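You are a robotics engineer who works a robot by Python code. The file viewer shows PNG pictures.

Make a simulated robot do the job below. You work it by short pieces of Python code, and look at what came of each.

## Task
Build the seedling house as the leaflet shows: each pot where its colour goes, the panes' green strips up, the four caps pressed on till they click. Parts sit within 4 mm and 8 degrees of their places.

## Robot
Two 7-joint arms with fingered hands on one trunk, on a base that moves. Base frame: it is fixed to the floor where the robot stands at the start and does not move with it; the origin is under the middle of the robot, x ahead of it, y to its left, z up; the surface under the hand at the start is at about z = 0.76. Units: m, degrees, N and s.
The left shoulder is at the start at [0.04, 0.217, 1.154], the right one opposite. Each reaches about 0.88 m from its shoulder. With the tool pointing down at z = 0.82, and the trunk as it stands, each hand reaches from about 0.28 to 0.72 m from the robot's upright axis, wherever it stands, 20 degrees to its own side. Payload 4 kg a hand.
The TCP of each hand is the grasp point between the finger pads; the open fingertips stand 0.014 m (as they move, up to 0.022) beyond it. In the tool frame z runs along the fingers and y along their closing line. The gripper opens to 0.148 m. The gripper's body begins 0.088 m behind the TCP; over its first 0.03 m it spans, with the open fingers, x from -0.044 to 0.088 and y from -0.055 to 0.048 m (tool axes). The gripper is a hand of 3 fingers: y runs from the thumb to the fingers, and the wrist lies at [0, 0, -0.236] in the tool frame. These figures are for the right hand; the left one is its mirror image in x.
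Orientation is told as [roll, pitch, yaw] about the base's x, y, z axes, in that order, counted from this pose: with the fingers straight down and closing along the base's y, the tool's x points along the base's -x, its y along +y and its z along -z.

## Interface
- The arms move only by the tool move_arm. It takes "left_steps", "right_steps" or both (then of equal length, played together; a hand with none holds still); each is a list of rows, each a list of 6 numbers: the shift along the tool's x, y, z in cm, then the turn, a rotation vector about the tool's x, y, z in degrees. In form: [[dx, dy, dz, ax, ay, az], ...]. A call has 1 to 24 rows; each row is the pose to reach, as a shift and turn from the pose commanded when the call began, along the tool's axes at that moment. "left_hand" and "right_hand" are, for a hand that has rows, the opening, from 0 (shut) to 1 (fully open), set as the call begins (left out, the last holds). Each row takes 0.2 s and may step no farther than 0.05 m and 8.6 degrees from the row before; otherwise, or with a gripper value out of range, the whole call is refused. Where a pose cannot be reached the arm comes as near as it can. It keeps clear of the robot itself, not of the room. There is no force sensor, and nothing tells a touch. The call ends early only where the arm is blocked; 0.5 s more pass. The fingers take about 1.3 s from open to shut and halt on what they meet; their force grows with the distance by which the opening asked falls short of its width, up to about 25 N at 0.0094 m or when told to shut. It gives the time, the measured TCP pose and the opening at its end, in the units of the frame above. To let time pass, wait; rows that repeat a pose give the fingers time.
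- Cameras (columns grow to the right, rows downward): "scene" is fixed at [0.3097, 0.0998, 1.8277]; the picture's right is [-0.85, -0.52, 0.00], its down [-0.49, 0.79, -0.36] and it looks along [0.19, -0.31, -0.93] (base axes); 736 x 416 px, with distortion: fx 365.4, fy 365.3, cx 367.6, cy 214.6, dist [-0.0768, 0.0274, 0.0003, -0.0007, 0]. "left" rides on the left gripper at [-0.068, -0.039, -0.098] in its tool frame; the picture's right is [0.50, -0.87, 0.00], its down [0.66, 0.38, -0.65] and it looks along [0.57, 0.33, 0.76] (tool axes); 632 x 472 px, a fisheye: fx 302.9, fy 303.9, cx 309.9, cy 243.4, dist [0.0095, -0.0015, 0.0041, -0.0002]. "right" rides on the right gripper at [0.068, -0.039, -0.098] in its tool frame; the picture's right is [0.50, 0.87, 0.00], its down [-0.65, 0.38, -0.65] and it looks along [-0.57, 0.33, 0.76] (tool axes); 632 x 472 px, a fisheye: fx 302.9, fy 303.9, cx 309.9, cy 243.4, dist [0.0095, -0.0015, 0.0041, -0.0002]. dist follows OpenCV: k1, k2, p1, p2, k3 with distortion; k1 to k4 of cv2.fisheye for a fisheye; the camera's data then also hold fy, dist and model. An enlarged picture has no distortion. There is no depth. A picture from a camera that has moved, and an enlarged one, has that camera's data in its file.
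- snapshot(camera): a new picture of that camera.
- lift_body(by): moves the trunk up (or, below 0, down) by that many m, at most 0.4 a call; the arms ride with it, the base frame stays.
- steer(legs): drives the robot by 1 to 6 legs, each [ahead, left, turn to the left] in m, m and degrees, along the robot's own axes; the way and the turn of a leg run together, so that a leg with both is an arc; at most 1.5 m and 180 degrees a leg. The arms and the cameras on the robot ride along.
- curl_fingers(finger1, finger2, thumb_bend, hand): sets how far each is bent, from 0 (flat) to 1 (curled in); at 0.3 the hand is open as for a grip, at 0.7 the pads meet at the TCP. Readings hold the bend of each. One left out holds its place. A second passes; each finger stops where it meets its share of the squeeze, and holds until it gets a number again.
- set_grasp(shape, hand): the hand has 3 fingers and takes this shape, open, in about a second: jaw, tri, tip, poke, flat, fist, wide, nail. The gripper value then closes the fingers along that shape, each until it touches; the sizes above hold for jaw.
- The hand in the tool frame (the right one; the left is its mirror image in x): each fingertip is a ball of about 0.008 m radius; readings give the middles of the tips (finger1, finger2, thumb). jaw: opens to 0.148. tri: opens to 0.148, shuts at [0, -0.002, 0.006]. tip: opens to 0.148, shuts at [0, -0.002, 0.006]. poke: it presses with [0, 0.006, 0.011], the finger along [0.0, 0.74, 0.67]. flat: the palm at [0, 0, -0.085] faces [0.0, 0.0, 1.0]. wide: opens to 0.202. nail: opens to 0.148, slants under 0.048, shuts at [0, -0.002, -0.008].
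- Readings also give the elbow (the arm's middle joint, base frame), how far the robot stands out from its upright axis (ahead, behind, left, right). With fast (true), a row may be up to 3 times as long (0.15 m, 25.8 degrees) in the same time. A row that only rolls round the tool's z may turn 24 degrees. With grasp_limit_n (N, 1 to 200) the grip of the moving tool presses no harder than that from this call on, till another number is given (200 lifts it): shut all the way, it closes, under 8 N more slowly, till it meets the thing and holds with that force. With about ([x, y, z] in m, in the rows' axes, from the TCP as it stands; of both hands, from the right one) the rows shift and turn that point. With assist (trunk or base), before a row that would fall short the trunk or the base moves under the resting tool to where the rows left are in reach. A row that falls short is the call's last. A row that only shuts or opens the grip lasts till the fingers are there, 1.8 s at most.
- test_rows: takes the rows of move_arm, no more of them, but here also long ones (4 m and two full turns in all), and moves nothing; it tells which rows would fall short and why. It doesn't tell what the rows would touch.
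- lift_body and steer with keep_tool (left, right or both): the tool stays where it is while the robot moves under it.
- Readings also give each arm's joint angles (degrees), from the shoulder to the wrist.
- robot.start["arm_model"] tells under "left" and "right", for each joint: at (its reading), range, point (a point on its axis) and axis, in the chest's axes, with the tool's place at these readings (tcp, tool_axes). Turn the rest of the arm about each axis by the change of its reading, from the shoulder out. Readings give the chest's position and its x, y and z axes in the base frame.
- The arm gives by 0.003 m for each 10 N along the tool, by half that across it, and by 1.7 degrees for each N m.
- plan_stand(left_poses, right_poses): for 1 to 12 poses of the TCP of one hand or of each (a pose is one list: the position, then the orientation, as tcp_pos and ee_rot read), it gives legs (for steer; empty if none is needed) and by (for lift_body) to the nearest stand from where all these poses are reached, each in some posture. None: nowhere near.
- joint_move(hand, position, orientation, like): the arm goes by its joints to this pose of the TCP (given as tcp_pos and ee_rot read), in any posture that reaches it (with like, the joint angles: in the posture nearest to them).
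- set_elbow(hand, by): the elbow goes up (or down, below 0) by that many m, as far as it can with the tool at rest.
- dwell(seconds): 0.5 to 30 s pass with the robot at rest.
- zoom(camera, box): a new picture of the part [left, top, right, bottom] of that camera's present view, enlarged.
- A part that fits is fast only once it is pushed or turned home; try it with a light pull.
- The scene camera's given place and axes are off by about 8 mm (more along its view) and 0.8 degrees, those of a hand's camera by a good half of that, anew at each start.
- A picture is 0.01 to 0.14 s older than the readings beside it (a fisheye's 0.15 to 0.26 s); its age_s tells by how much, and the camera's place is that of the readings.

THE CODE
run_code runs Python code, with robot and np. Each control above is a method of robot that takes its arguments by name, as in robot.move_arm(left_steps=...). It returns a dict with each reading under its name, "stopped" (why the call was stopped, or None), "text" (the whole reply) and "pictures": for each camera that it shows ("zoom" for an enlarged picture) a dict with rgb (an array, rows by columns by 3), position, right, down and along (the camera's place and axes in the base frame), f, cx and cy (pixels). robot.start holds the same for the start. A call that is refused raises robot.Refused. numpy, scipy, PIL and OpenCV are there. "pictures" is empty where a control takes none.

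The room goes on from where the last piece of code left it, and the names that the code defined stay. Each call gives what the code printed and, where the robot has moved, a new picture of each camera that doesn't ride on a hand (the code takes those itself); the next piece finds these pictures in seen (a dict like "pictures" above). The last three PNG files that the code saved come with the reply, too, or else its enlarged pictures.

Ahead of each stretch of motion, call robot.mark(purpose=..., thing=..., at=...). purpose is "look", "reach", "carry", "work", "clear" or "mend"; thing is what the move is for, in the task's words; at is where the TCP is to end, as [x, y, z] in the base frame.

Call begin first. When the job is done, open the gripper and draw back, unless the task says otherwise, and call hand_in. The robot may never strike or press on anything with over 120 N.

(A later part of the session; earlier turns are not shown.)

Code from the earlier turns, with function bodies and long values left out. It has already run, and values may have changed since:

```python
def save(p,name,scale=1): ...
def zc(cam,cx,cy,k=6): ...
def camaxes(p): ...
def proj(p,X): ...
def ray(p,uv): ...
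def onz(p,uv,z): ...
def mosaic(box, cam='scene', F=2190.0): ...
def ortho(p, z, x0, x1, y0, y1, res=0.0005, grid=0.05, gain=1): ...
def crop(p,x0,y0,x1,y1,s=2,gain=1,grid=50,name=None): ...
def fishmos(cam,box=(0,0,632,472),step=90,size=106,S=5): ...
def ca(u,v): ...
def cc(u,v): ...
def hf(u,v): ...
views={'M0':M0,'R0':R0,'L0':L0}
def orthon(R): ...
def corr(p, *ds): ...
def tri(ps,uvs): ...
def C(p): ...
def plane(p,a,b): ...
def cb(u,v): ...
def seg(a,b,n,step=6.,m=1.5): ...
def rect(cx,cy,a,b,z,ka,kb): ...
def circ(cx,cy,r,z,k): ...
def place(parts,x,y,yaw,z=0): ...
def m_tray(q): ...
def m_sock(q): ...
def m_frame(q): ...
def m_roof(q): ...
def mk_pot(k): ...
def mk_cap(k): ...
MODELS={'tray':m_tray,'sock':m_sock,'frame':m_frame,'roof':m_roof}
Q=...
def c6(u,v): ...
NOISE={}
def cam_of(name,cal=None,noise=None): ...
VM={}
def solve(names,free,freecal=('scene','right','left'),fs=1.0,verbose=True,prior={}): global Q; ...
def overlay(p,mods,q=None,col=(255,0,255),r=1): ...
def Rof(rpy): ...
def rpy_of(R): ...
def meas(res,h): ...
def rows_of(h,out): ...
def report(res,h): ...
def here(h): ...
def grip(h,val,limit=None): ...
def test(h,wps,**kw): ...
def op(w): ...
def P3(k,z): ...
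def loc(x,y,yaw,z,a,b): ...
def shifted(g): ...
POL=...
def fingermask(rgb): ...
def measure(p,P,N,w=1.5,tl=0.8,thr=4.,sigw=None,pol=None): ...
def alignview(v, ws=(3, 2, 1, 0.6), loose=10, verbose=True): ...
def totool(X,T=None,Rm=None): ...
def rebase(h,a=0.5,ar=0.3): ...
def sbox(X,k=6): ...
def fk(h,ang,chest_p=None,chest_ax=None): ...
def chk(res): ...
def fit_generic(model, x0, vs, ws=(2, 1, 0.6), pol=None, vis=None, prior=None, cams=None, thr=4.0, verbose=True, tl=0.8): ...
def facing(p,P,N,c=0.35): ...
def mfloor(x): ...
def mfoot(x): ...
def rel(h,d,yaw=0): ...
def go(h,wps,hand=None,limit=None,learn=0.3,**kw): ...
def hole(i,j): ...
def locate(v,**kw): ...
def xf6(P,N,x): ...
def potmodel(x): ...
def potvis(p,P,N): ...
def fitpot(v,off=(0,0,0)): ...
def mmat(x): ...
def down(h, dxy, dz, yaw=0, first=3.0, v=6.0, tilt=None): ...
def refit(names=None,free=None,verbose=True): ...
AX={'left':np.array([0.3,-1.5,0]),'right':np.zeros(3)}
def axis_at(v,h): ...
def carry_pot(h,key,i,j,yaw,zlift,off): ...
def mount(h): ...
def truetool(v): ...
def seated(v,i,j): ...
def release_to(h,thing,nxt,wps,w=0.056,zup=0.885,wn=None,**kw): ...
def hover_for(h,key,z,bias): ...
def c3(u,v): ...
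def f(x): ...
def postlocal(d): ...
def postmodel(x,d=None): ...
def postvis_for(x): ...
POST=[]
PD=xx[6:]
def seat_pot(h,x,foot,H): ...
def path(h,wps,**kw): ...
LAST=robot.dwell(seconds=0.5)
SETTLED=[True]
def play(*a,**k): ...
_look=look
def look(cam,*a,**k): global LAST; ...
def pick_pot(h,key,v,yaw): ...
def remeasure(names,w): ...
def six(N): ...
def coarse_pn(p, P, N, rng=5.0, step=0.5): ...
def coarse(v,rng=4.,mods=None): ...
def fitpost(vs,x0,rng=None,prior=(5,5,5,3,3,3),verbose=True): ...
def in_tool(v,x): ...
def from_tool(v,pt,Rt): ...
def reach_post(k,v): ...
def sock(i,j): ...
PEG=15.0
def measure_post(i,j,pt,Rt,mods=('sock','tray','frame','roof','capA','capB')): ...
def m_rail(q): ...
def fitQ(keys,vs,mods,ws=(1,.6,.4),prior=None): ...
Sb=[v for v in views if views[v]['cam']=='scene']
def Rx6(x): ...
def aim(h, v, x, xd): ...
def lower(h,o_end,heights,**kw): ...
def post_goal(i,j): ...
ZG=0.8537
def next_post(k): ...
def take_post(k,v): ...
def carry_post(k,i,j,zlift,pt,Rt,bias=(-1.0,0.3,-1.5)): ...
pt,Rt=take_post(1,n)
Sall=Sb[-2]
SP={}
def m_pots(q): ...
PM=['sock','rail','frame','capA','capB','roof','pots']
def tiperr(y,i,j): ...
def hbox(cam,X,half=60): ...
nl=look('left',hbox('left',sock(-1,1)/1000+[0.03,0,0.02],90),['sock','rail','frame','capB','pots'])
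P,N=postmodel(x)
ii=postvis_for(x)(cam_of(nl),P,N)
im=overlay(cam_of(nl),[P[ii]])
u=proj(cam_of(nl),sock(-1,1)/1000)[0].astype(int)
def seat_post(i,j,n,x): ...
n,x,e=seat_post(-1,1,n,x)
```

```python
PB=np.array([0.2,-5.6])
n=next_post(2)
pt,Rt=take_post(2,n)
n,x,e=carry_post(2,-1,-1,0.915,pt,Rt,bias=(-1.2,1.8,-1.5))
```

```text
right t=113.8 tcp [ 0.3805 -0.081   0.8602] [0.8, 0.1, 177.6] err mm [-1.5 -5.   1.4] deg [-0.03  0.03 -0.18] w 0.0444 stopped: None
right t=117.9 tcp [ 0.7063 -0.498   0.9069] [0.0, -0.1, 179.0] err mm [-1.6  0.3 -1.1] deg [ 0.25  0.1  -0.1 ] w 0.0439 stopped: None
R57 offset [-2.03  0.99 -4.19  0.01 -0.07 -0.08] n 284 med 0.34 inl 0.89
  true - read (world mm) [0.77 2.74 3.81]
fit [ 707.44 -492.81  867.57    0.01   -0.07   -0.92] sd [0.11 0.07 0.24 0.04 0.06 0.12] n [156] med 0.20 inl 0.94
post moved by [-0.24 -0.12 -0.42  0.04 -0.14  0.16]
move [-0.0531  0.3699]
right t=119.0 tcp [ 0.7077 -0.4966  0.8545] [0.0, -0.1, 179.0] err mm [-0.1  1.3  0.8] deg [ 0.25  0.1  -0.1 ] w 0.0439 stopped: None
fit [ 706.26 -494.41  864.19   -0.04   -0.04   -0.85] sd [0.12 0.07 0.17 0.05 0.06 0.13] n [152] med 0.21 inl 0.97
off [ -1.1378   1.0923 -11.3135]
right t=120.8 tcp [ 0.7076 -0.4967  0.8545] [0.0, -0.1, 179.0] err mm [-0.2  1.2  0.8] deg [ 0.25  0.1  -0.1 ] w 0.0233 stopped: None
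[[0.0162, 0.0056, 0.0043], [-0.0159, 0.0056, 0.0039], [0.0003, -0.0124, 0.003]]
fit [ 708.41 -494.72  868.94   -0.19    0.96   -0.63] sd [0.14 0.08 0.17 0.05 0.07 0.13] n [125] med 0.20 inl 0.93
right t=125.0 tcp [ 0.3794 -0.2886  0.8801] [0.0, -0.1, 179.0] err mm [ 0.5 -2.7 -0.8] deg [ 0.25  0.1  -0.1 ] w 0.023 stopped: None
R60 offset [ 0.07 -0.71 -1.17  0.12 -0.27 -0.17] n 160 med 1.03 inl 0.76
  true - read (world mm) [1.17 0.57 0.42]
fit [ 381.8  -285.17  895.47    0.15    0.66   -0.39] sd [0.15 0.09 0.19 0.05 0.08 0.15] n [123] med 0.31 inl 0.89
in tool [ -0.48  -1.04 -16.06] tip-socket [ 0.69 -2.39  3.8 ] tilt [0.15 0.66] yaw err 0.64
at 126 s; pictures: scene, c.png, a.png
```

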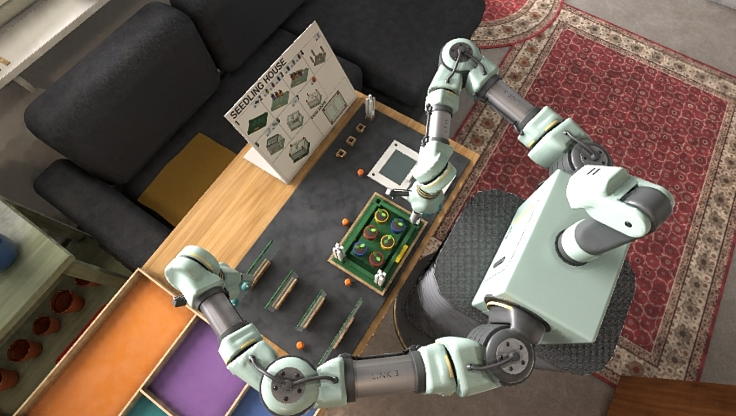

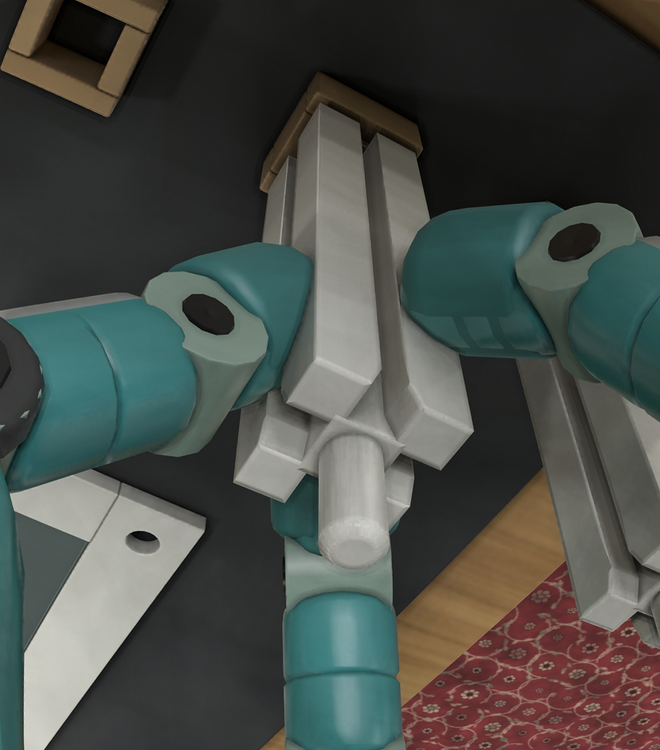

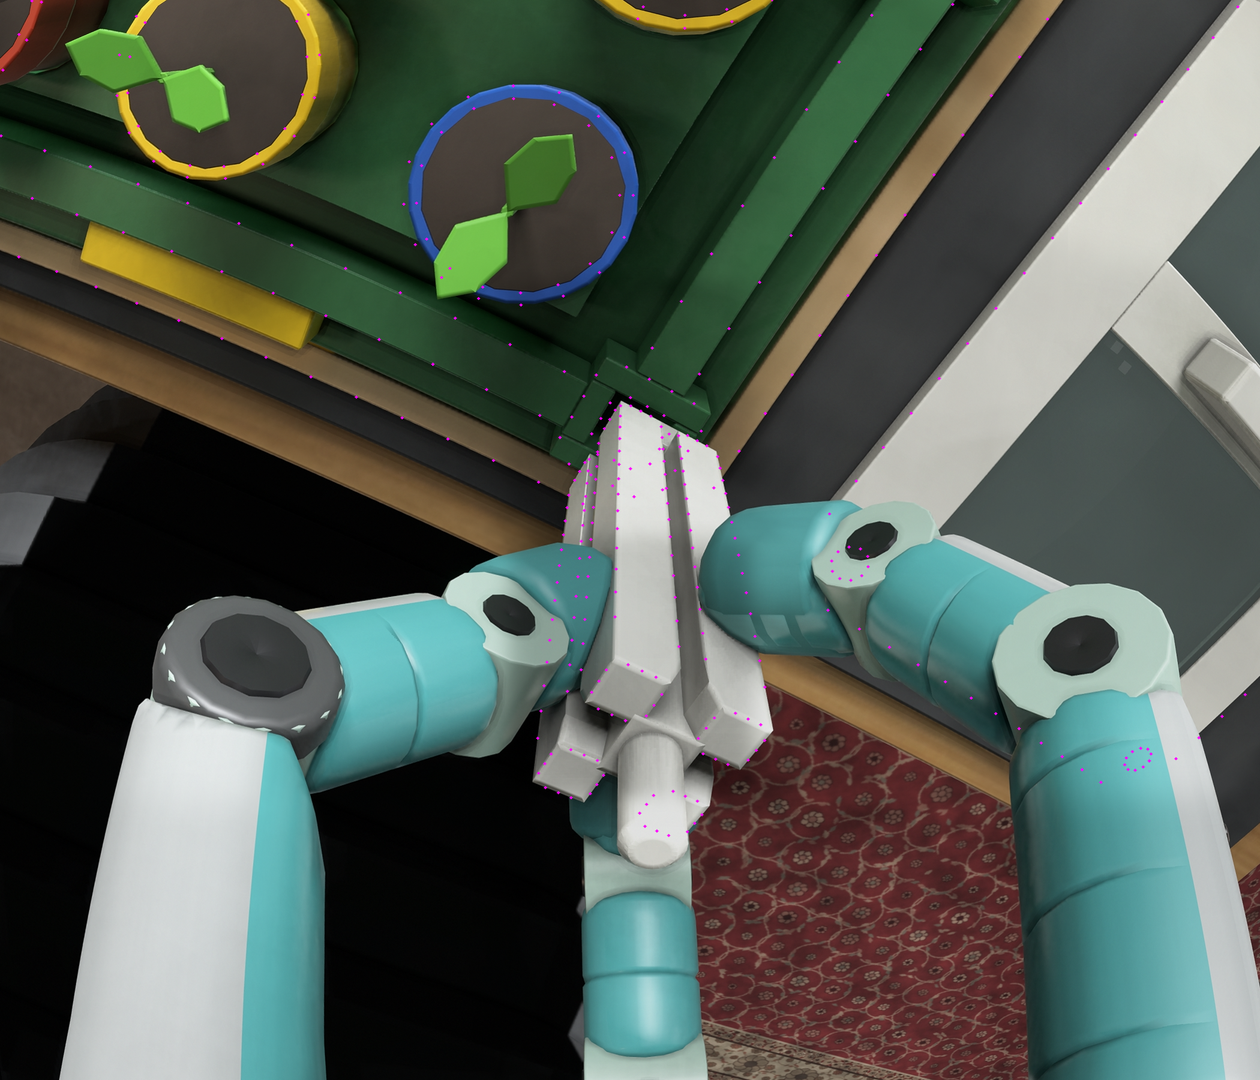

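```python
s=look('scene',sbox(hole(0,0.3)+[0,0,0.02],4.5))
fitQ(['bx','by','byaw'],[s],['sock','rail','tray2']); fitQ(['fx','fy','fyaw'],[s],['frame'])
for ij in((1,1),(-1,1)): print(ij,(fitpost([s],post_goal(*ij),prior=(3,3,.3,1,1,3),verbose=False)-post_goal(*ij)).round(2))
for ij in SP:
    print(ij,(fit_generic(lambda x:place([circ(0,0,Q['pri'],0,32),circ(0,0,Q['pr'],0,32)],x[0],x[1],0,817.1),SP[ij],[cam_of(s)],ws=(1.5,1,.6),pol=np.r_[np.ones(32),-np.ones(32)],verbose=False)-SP[ij]).round(2))
VM[n]=['sock','rail','frame','roof','tray2']; alignview(n,ws=(1,.6,.4)); x=fitpost([n],x); print(tiperr(x,-1,-1))
save(np.clip(overlay(cam_of(n),VM[n]+['pots'],r=2)[0:1000,300:1700]*1.6,0,255).astype(np.uint8),'a.png')
save(overlay(cam_of(s),['sock','rail','pots',postmodel(x)[0]]),'b.png',2)
```

```text
fit [ 449.54 -178.4    -1.03] sd [0.04 0.05 0.03] n [229] med 0.39 inl 0.74
fit [ 449.33 -179.07   -1.01] sd [0.07 0.09 0.06] n [53] med 0.17 inl 1.00
(1, 1) [ 0.63  0.64  0.05  0.05  0.18 -0.16]
(-1, 1) [ 0.37  0.9   0.01  0.03  0.18 -0.65]
(1, 1) [0.09 0.77]
(1, 0) [0.06 0.36]
(1, -1) [-0.31  0.91]
(-1, 1) [0.1  0.79]
(-1, 0) [0.08 0.89]
(-1, -1) [0.73 0.21]
R60 offset [ 0.7  -0.91 -1.21  0.06 -0.43 -0.21] n 111 med 0.54 inl 0.95
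fit [ 382.04 -285.41  895.43    0.26    0.78   -0.47] sd [0.15 0.09 0.19 0.05 0.08 0.15] n [124] med 0.31 inl 0.89
[ 0.7131 -2.4413  3.7625]
at 126 s; pictures: a.png, b.png
```

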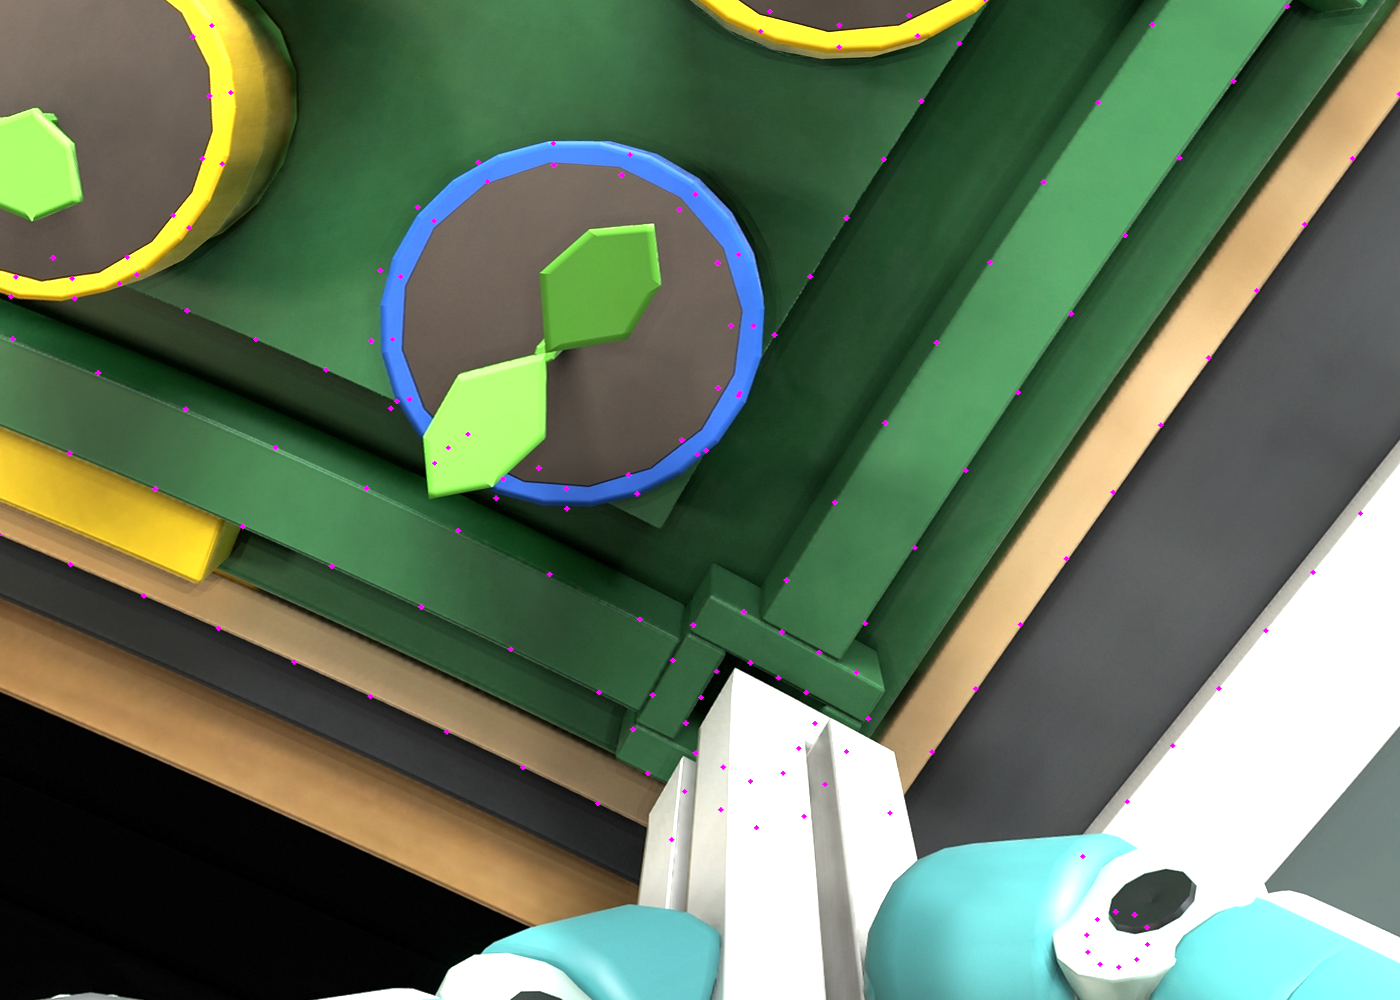

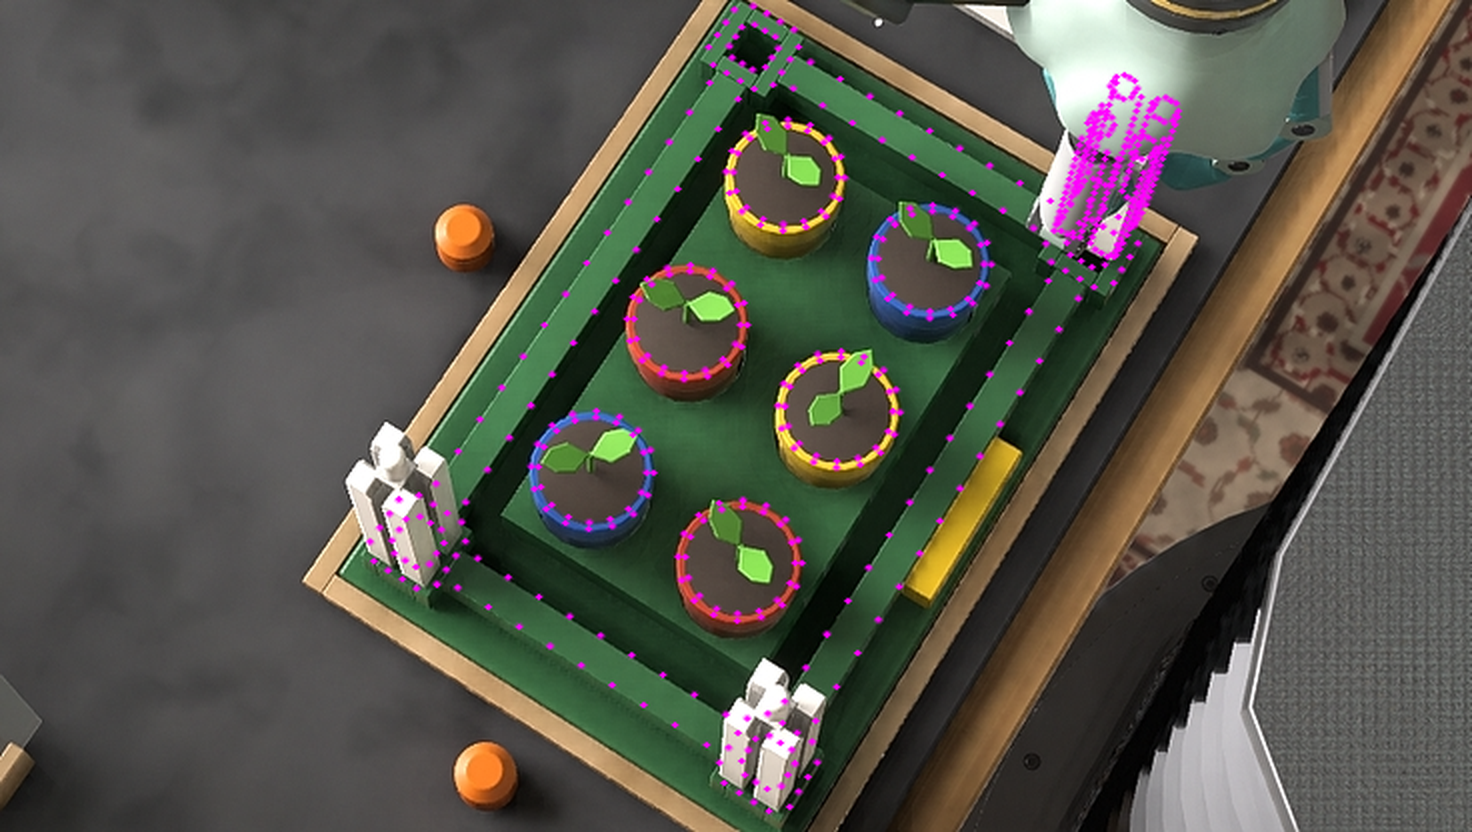

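```python
def update_base(s,pots=True):
    r=fitQ(['bx','by','byaw'],[s],['sock','rail','tray2'],ws=(1.5,1,.6,.4)); Q['bx'],Q['by'],Q['byaw']=r
    if pots:
        for ij in SP: SP[ij]=fit_generic(lambda x:place([circ(0,0,Q['pri'],0,32),circ(0,0,Q['pr'],0,32)],x[0],x[1],0,817.1),SP[ij],[cam_of(s)],ws=(1.5,1,.6),pol=np.r_[np.ones(32),-np.ones(32)],verbose=False)
update_base(s)
VM[n]=PM+['tray2']; alignview(n,ws=(1.5,1,.6,.4)); x=fitpost([n],x); print(tiperr(x,-1,-1))
oe=aim('right',n,x,post_goal(-1,-1)); print((oe-here('right')).round(4))
lower('right',oe,[18.5,18,17,15,12,9,6,3,-0.5])
pt,Rt=in_tool(n,x)
n,x,e=measure_post(-1,-1,pt,Rt,PM+['tray2']); print('above seat',x[2]-post_goal(-1,-1)[2]); print(LAST['right_bend'],LAST['right_fingertips'])
```

```text
fit [ 449.54 -178.4    -1.03] sd [0.04 0.05 0.03] n [228] med 0.39 inl 0.73
R60 offset [-1.49 -1.09 -2.33 -0.03 -0.02  0.01] n 175 med 0.57 inl 0.93
fit [ 382.   -283.84  896.28   -0.19    0.63   -0.37] sd [0.15 0.09 0.19 0.05 0.08 0.15] n [124] med 0.31 inl 0.89
[ 0.8613 -2.4366  4.6123]
[-0.0018  0.0022 -0.0196 -0.1933  0.6259 -0.6649]
right t=127.6 tcp [ 0.3762 -0.2851  0.8616] [0.2, 0.7, 178.3] err mm [-0.8 -1.3  0.8] deg [-0.15 -0.07 -0.14] w 0.0233 stopped: None
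R62 offset [-2.09 -1.69 -3.1   0.01 -0.06 -0.03] n 159 med 0.58 inl 0.88
  true - read (world mm) [1.91 3.42 1.25]
fit [ 378.46 -280.73  877.02   -0.45   -0.56   -0.78] sd [0.15 0.09 0.19 0.05 0.07 0.15] n [124] med 0.29 inl 0.90
in tool [ -0.56  -1.05 -16.23] tip-socket [ -0.56   0.18 -14.65] tilt [-0.45 -0.56] yaw err 0.25
above seat 0.33970034283856876
[0.66, 0.67, 0.65] [[0.0162, 0.0056, 0.0043], [-0.0159, 0.0056, 0.0039], [0.0003, -0.0124, 0.003]]
at 128 s; pictures: scene, a.png
```

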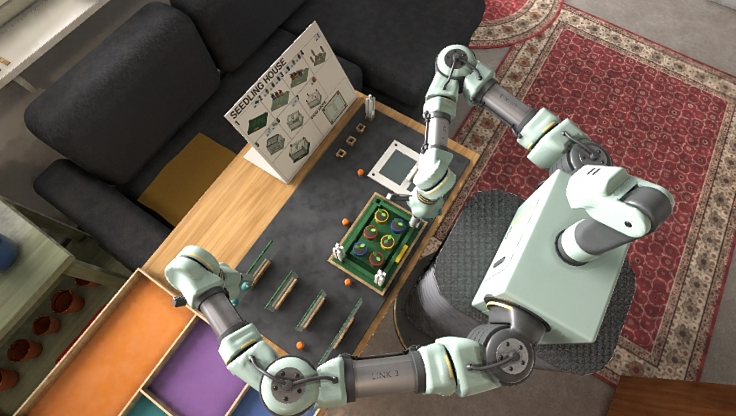

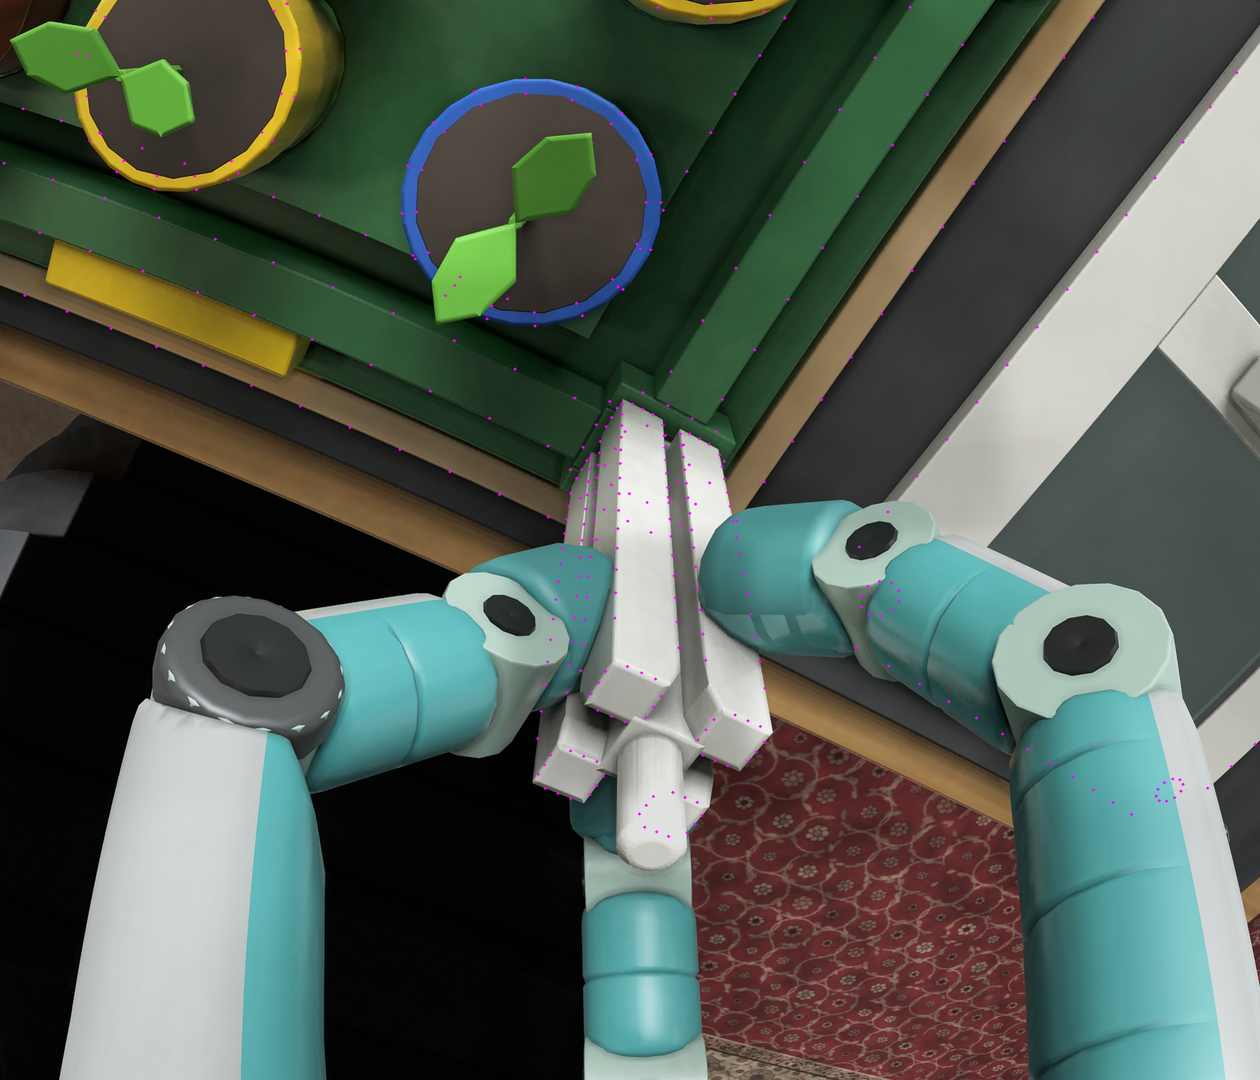

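```python
p0=here('right')[:3]
robot.mark(purpose='clear',thing='post',at=[float(p0[0]),float(p0[1]),0.93])
LAST=robot.curl_fingers(thumb_bend=0.58,hand='right'); report(LAST,'right'); print(LAST['right_bend'],LAST['right_fingertips'])
pt,Rt=in_tool(n,x)
SETTLED[0]=True
n2,x2,e=measure_post(-1,-1,pt,Rt,PM+['tray2'])
```

```text
right t=129.1 tcp [ 0.3761 -0.2874  0.8586] [0.9, 0.6, 178.3] err mm [-0.9 -3.6 -2.2] deg [-0.84  0.05 -0.14] w 0.0122 stopped: None
[0.68, 0.69, 0.57] [[0.0172, 0.0001, 0.0022], [-0.0161, -0.0014, 0.0016], [0.0, -0.0216, -0.0004]]
R63 offset [-0.96 -2.46 -3.23  0.04 -0.04 -0.06] n 146 med 0.54 inl 0.92
  true - read (world mm) [3.04 2.74 0.82]
fit [ 379.89 -280.35  881.25   -0.38    1.28   -1.24] sd [0.2  0.11 0.25 0.08 0.12 0.24] n [84] med 1.19 inl 0.73
in tool [  1.42  -3.59 -21.72] tip-socket [ -2.43   0.75 -10.4 ] tilt [-0.38  1.28] yaw err -0.21
at 129 s; pictures: scene, a.png
```

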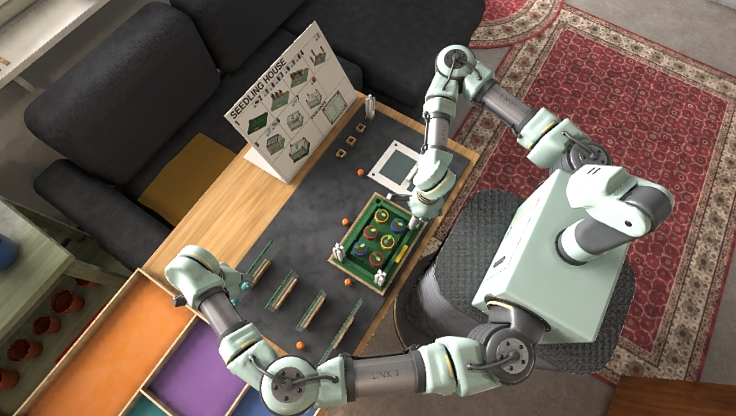

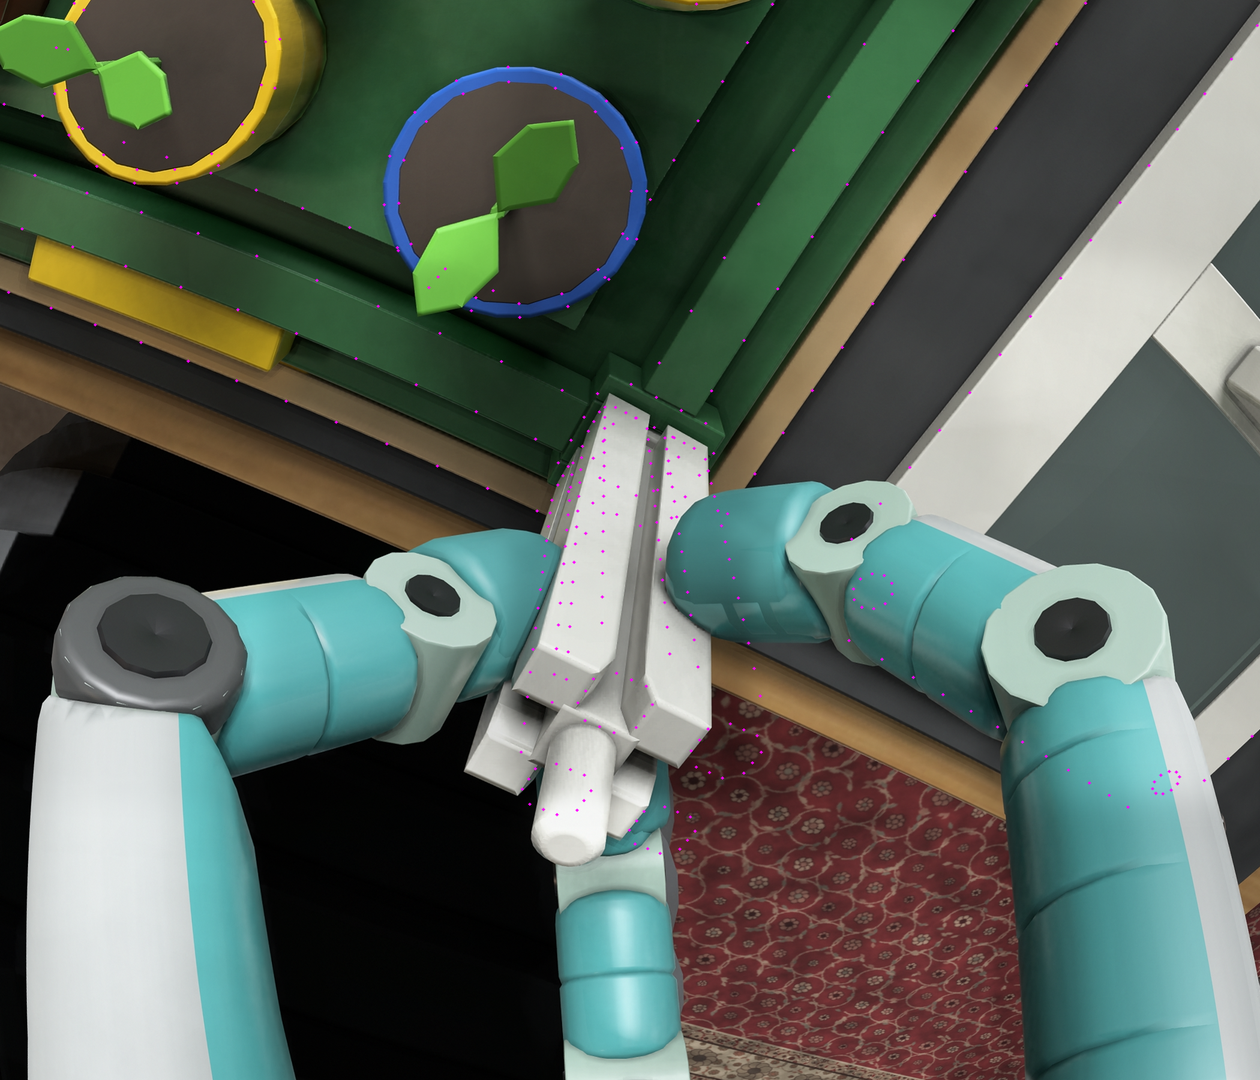

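```python
grip('right',op(0.046)); print(LAST['right_bend'],LAST['right_fingertips'])
n0=_look('right',(100,60,520,360),name='tmp'); save(views[n0],'b.png',0.5)
n2=look('right',(100,0,520,360),PM+['tray2']); locate(n2); report(LAST,'right'); print(LAST['right_bend'],LAST['right_fingertips'])
y=fitpost([n2],post_goal(-1,-1),rng=3); print(y-post_goal(-1,-1))
P,N=postmodel(y); ii=postvis_for(y)(cam_of(n2),P,N); save(overlay(cam_of(n2),VM[n2]+[P[ii]],r=2),'a.png',0.6)
```

```text
right t=130.7 tcp [ 0.375  -0.2882  0.8585] [0.7, 0.5, 178.2] err mm [-2.  -4.4 -2.3] deg [-0.64  0.14 -0.24] w 0.0433 stopped: None
[0.66, 0.67, 0.56] [[0.0199, 0.002, 0.0022], [-0.0188, -0.0005, 0.0019], [0.0, -0.0233, -0.0013]]
R65 offset [-0.2  -2.48 -2.39 -0.18 -0.05 -0.07] n 152 med 0.80 inl 0.93
  true - read (world mm) [2.94 1.8  0.19]
right t=131.2 tcp [ 0.3749 -0.2886  0.8586] [0.7, 0.5, 178.2] err mm [-2.1 -4.8 -2.2] deg [-0.64  0.14 -0.24] w 0.0439 stopped: None
[0.66, 0.67, 0.56] [[0.0199, 0.002, 0.0022], [-0.0188, -0.0005, 0.0019], [0.0, -0.0233, -0.0013]]
fit [ 380.96 -278.67  882.5    -0.07    0.64   -1.5 ] sd [0.24 0.12 0.31 0.07 0.13 0.23] n [89] med 1.17 inl 0.67
[ 0.9488  3.0587  5.827  -0.0706  0.641  -0.4644]
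at 131 s; pictures: scene, b.png, a.png
```

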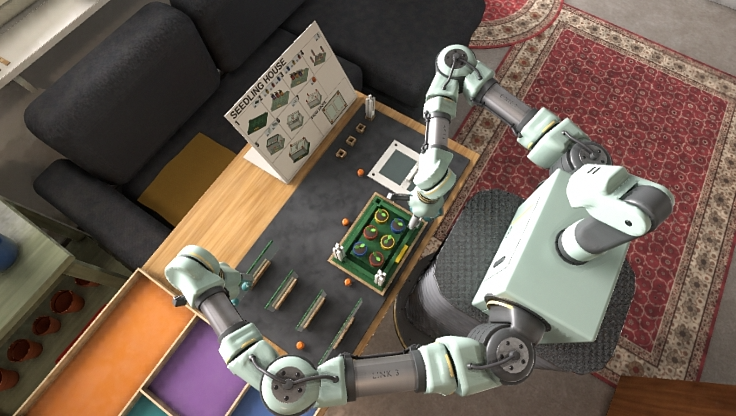

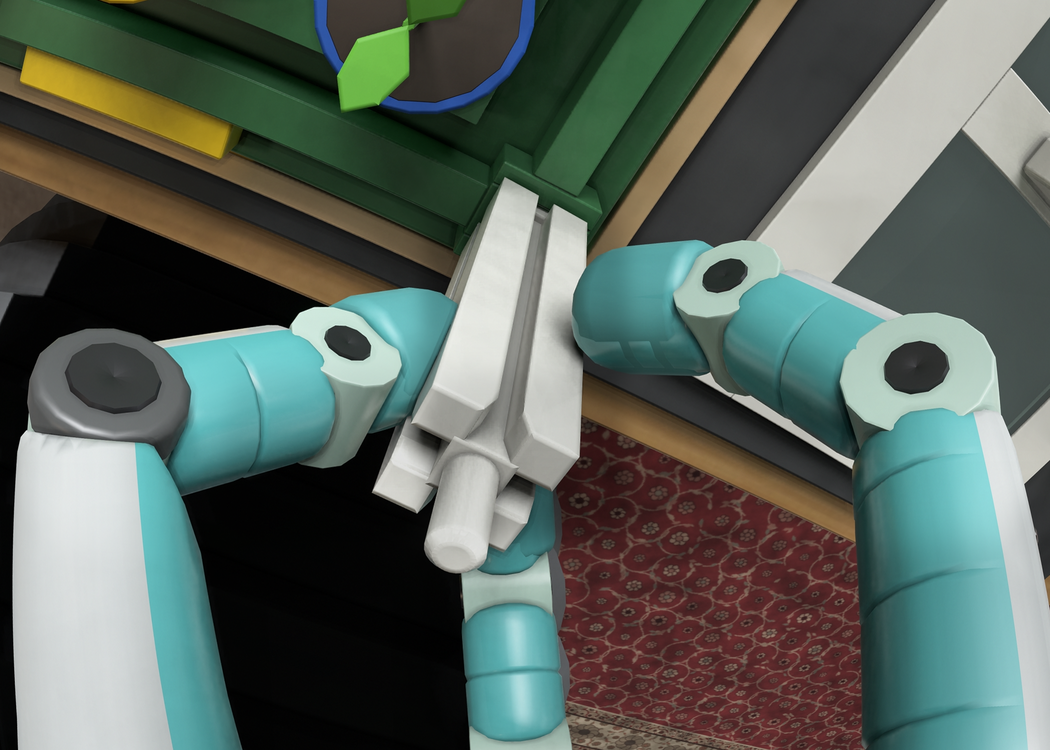

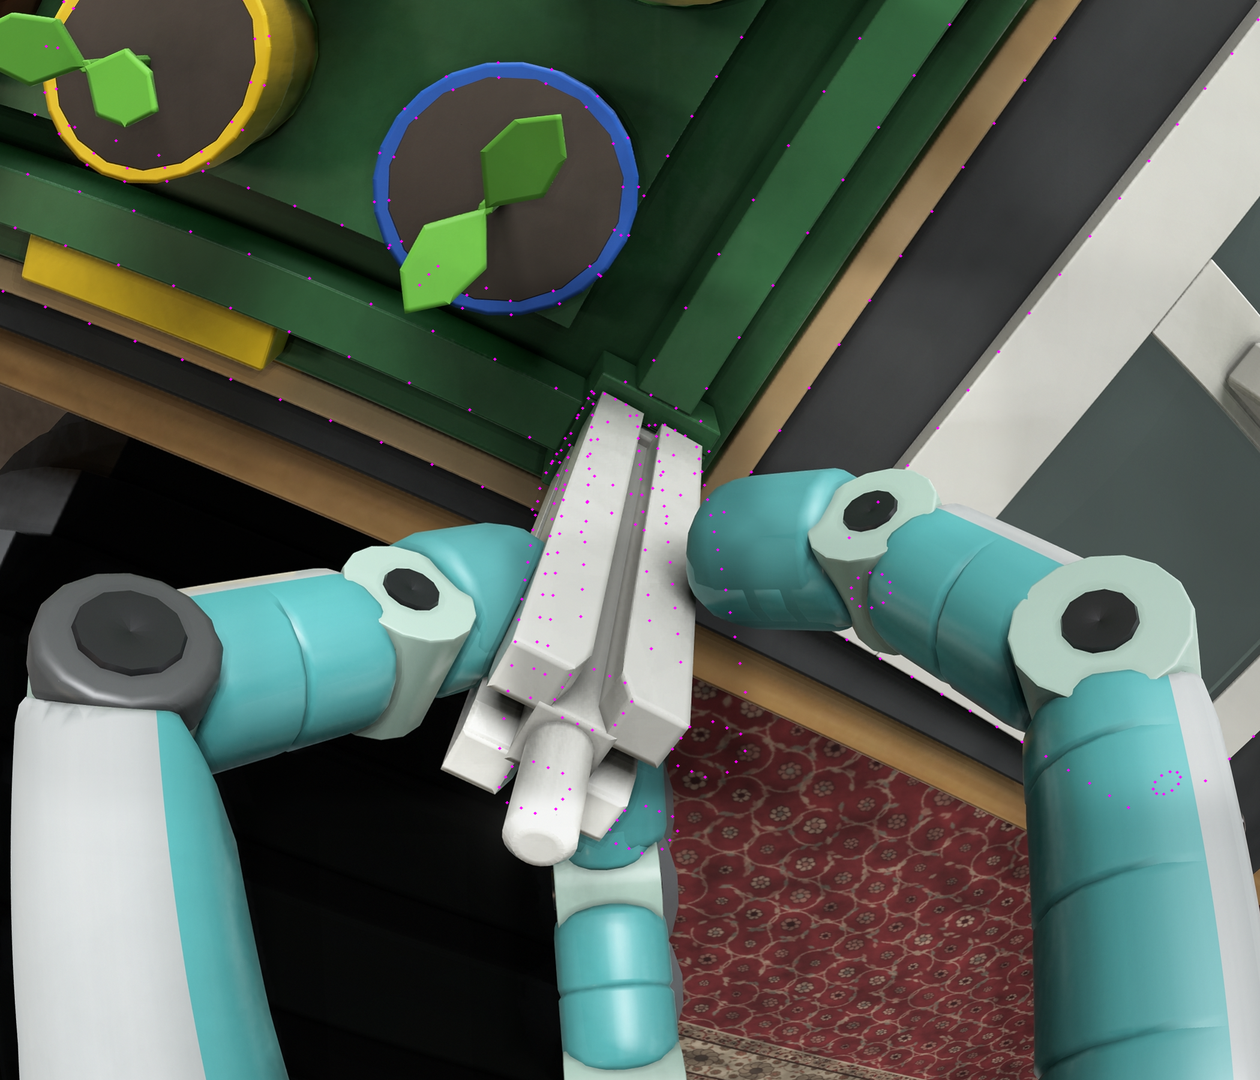

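```python
print(LAST['text'])
save(np.clip(views[n2]['rgb'][700:1550,500:1450]*1.3,0,255).astype(np.uint8),'a.png',1.3)
X=sock(-1,-1)/1000+[0,0,0.06]
nl=look('left',hbox('left',X,55),name='tmp'); save(views[nl],'b.png',2)
s=look('scene',sbox(X,6)); save(views[s],'c.png',2)
```

```text
time_s: 131.2
left_tcp_pos: [0.6614, 0.1592, 0.9395]
left_ee_rot: [-0.2, 0.1, 88.9]
left_width: 0.0288
left_shape: jaw
left_bend: [0.62, 0.62, 0.63]
left_fingertips: [[-0.0197, 0.0121, 0.0064], [0.0204, 0.0107, 0.0056], [-0.0003, -0.0237, 0.0061]]
left_joint angles: [99.2, 43.6, -102.3, 63.5, -115.8, 106.1, -15.8]
left_elbow: [0.384, 0.206, 1.1885]
right_tcp_pos: [0.3749, -0.2886, 0.8586]
right_ee_rot: [0.7, 0.5, 178.2]
right_width: 0.0439
right_shape: jaw
right_bend: [0.66, 0.67, 0.56]
right_fingertips: [[0.0199, 0.002, 0.0022], [-0.0188, -0.0005, 0.0019], [0.0, -0.0233, -0.0013]]
right_joint angles: [90.8, 20.8, -103.7, 134.7, -128.9, 96.2, -2.4]
right_elbow: [0.4557, -0.5622, 1.1485]
trunk travel left (down, up): [-0.32, 0.185]
robot x, y, heading: [0.0645, -0.2444, 0.4]
stands out: [0.666, 0.276, 0.533, 0.375]
chest position: [0.0676, -0.2268, 1.1501]
chest axes: [[1.0, 0.0031, -0.005], [-0.0031, 0.9999, -0.0141], [0.005, 0.0141, 0.9999]]
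at 131 s; pictures: a.png, b.png, c.png
```

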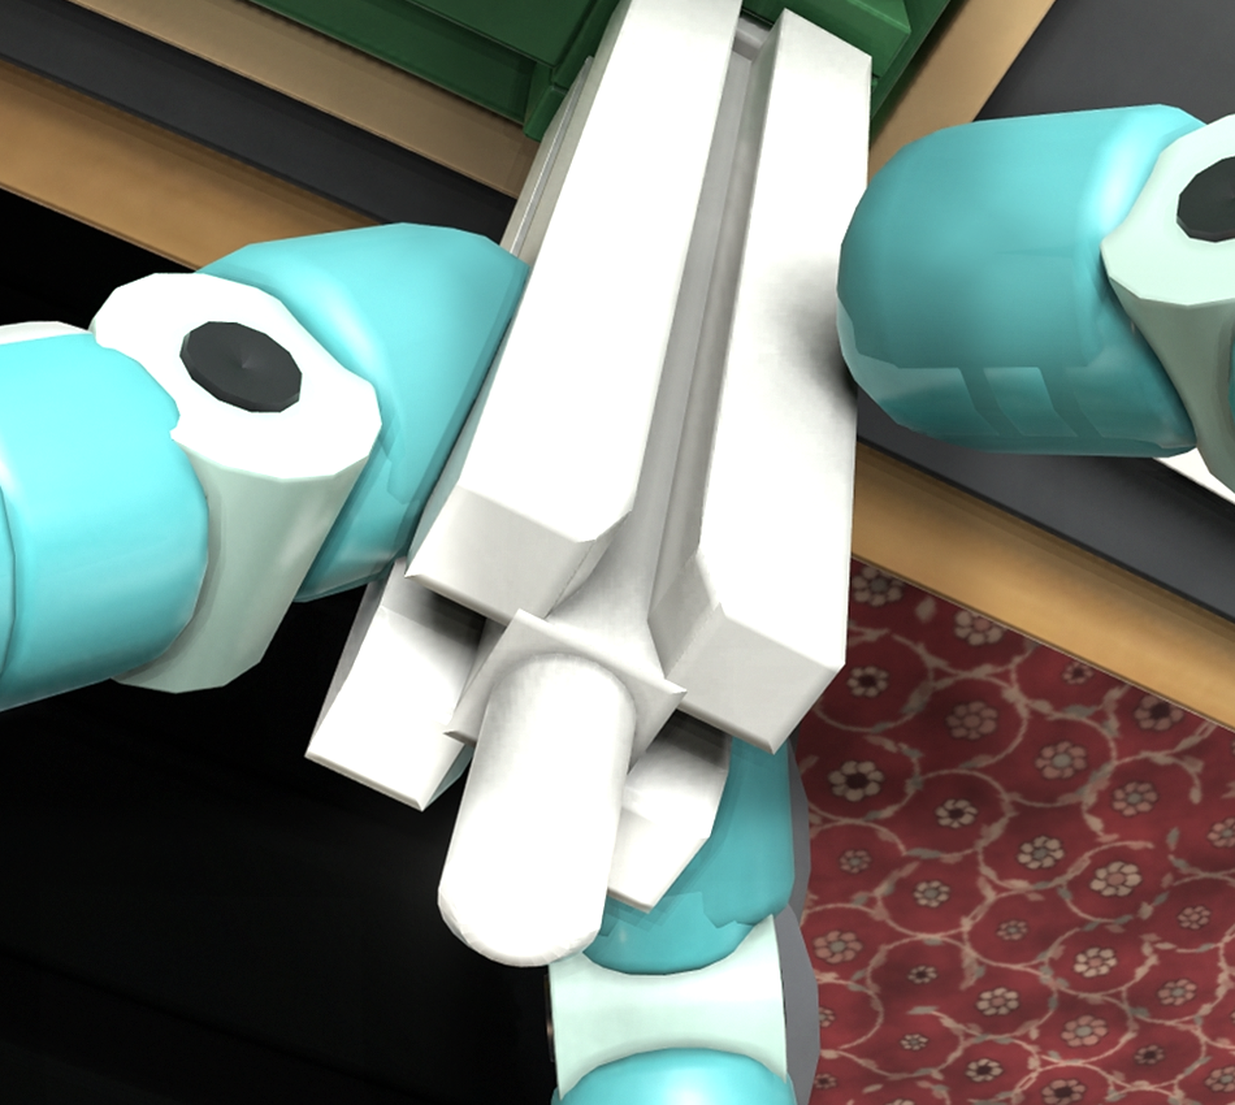

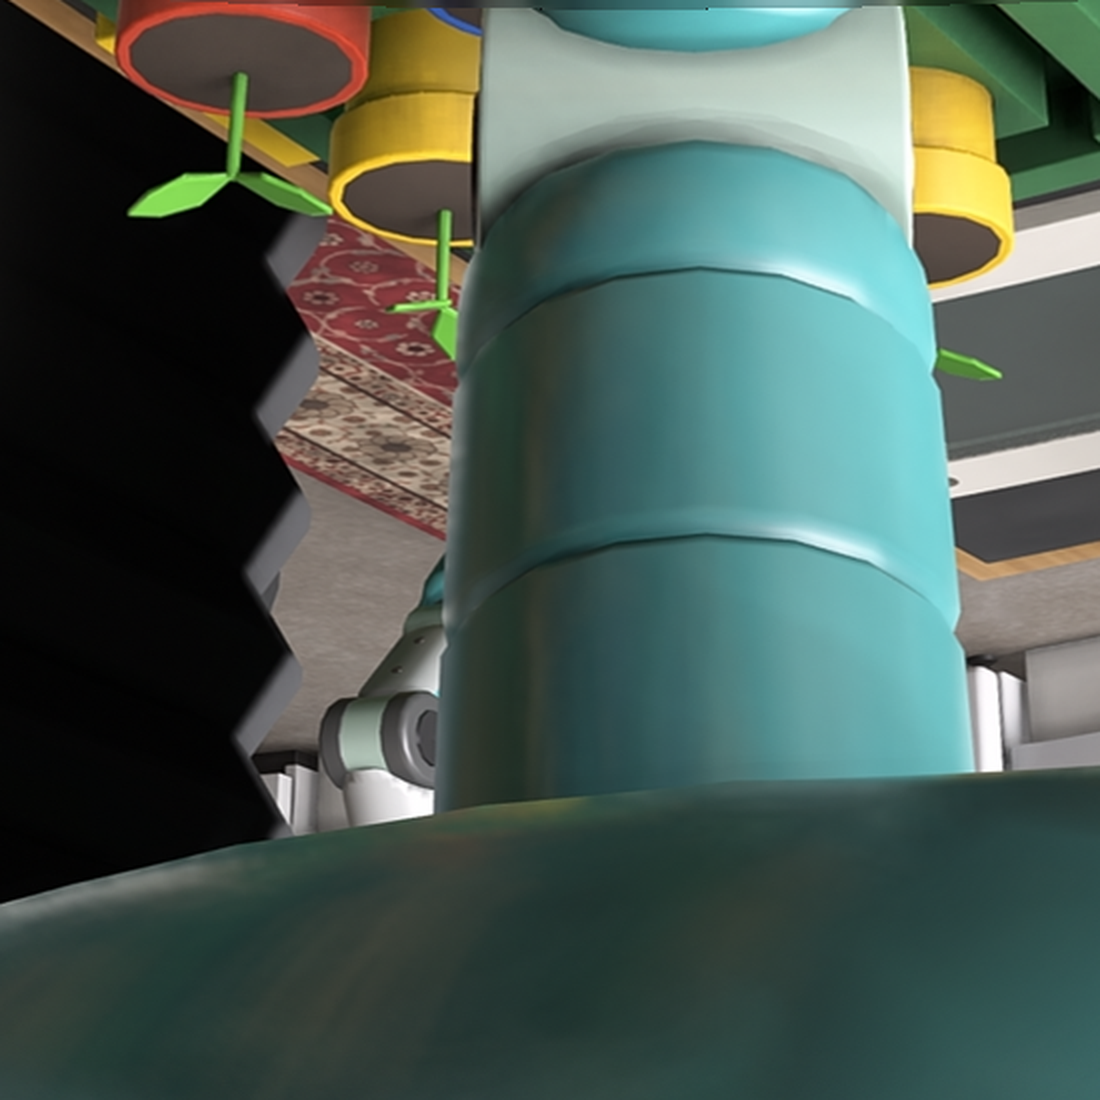

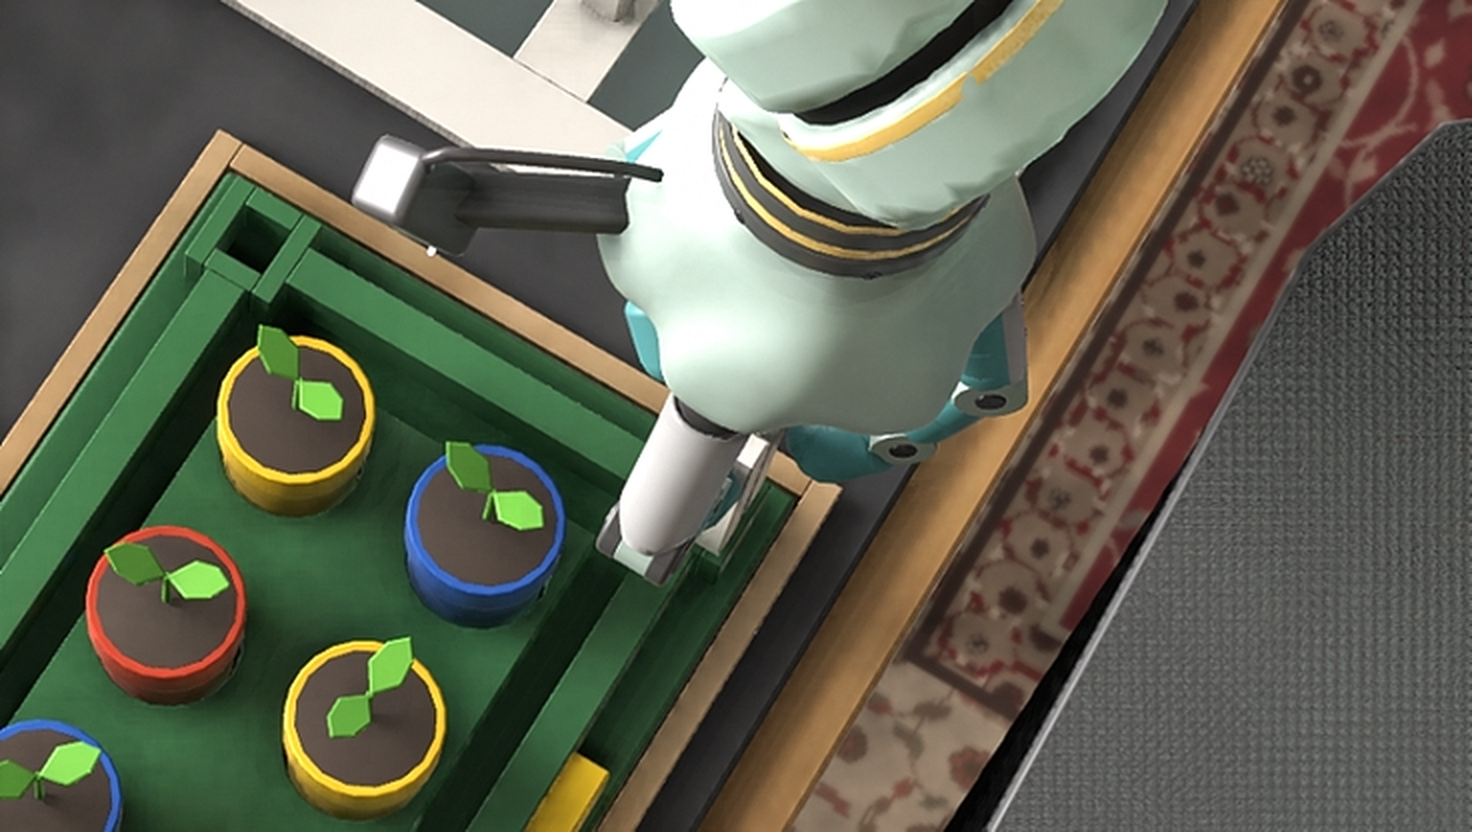

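```python
g=post_goal(-1,-1); best=None
for tx in(-3,-4.5,-6):
    y0=g+[0,np.radians(-tx)*87.6,1.5,tx,0,0]
    y=fitpost([n2],y0,rng=3); print(y-g, tiperr(y,-1,-1))
robot.mark(purpose='mend',thing='post',at=[0.377,-0.284,0.855])
o=here('right'); lower('right',o,[-1.5,-3,-4.5,-6,-6]); print(LAST['right_bend'],LAST['right_fingertips'])
n0=_look('right',(100,60,520,360),name='tmp'); save(views[n0],'b.png',0.5)
```

```text
fit [ 379.24 -275.22  878.3    -3.8     0.37   -0.48] sd [0.33 0.15 0.41 0.08 0.17 0.24] n [96] med 1.47 inl 0.68
[-0.7684  6.5112  1.6249 -3.7988  0.3655  0.5535] [ -1.4783  -0.283  -13.1475]
fit [ 378.01 -272.28  879.34   -5.69   -0.87   -0.94] sd [0.14 0.06 0.18 0.03 0.08 0.12] n [122] med 0.19 inl 0.92
[-2.0012  9.448   2.6633 -5.6924 -0.8684  0.0909] [ -0.6205  -0.7562 -11.8188]
fit [ 377.81 -272.21  879.77   -5.66   -1.12   -1.07] sd [0.21 0.07 0.26 0.05 0.11 0.17] n [97] med 0.24 inl 0.92
[-2.1988  9.5202  3.0969 -5.6576 -1.1203 -0.0391] [ -0.3911  -0.6334 -11.3836]
right t=132.8 tcp [ 0.3751 -0.2888  0.8568] [0.3, 0.6, 178.3] err mm [-1.9 -5.   2. ] deg [-0.24  0.03 -0.14] w 0.0441 stopped: None
[0.66, 0.67, 0.56] [[0.0199, 0.002, 0.0022], [-0.0188, -0.0005, 0.0019], [-0.0007, -0.0224, -0.0024]]
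at 133 s; pictures: scene, b.png
```

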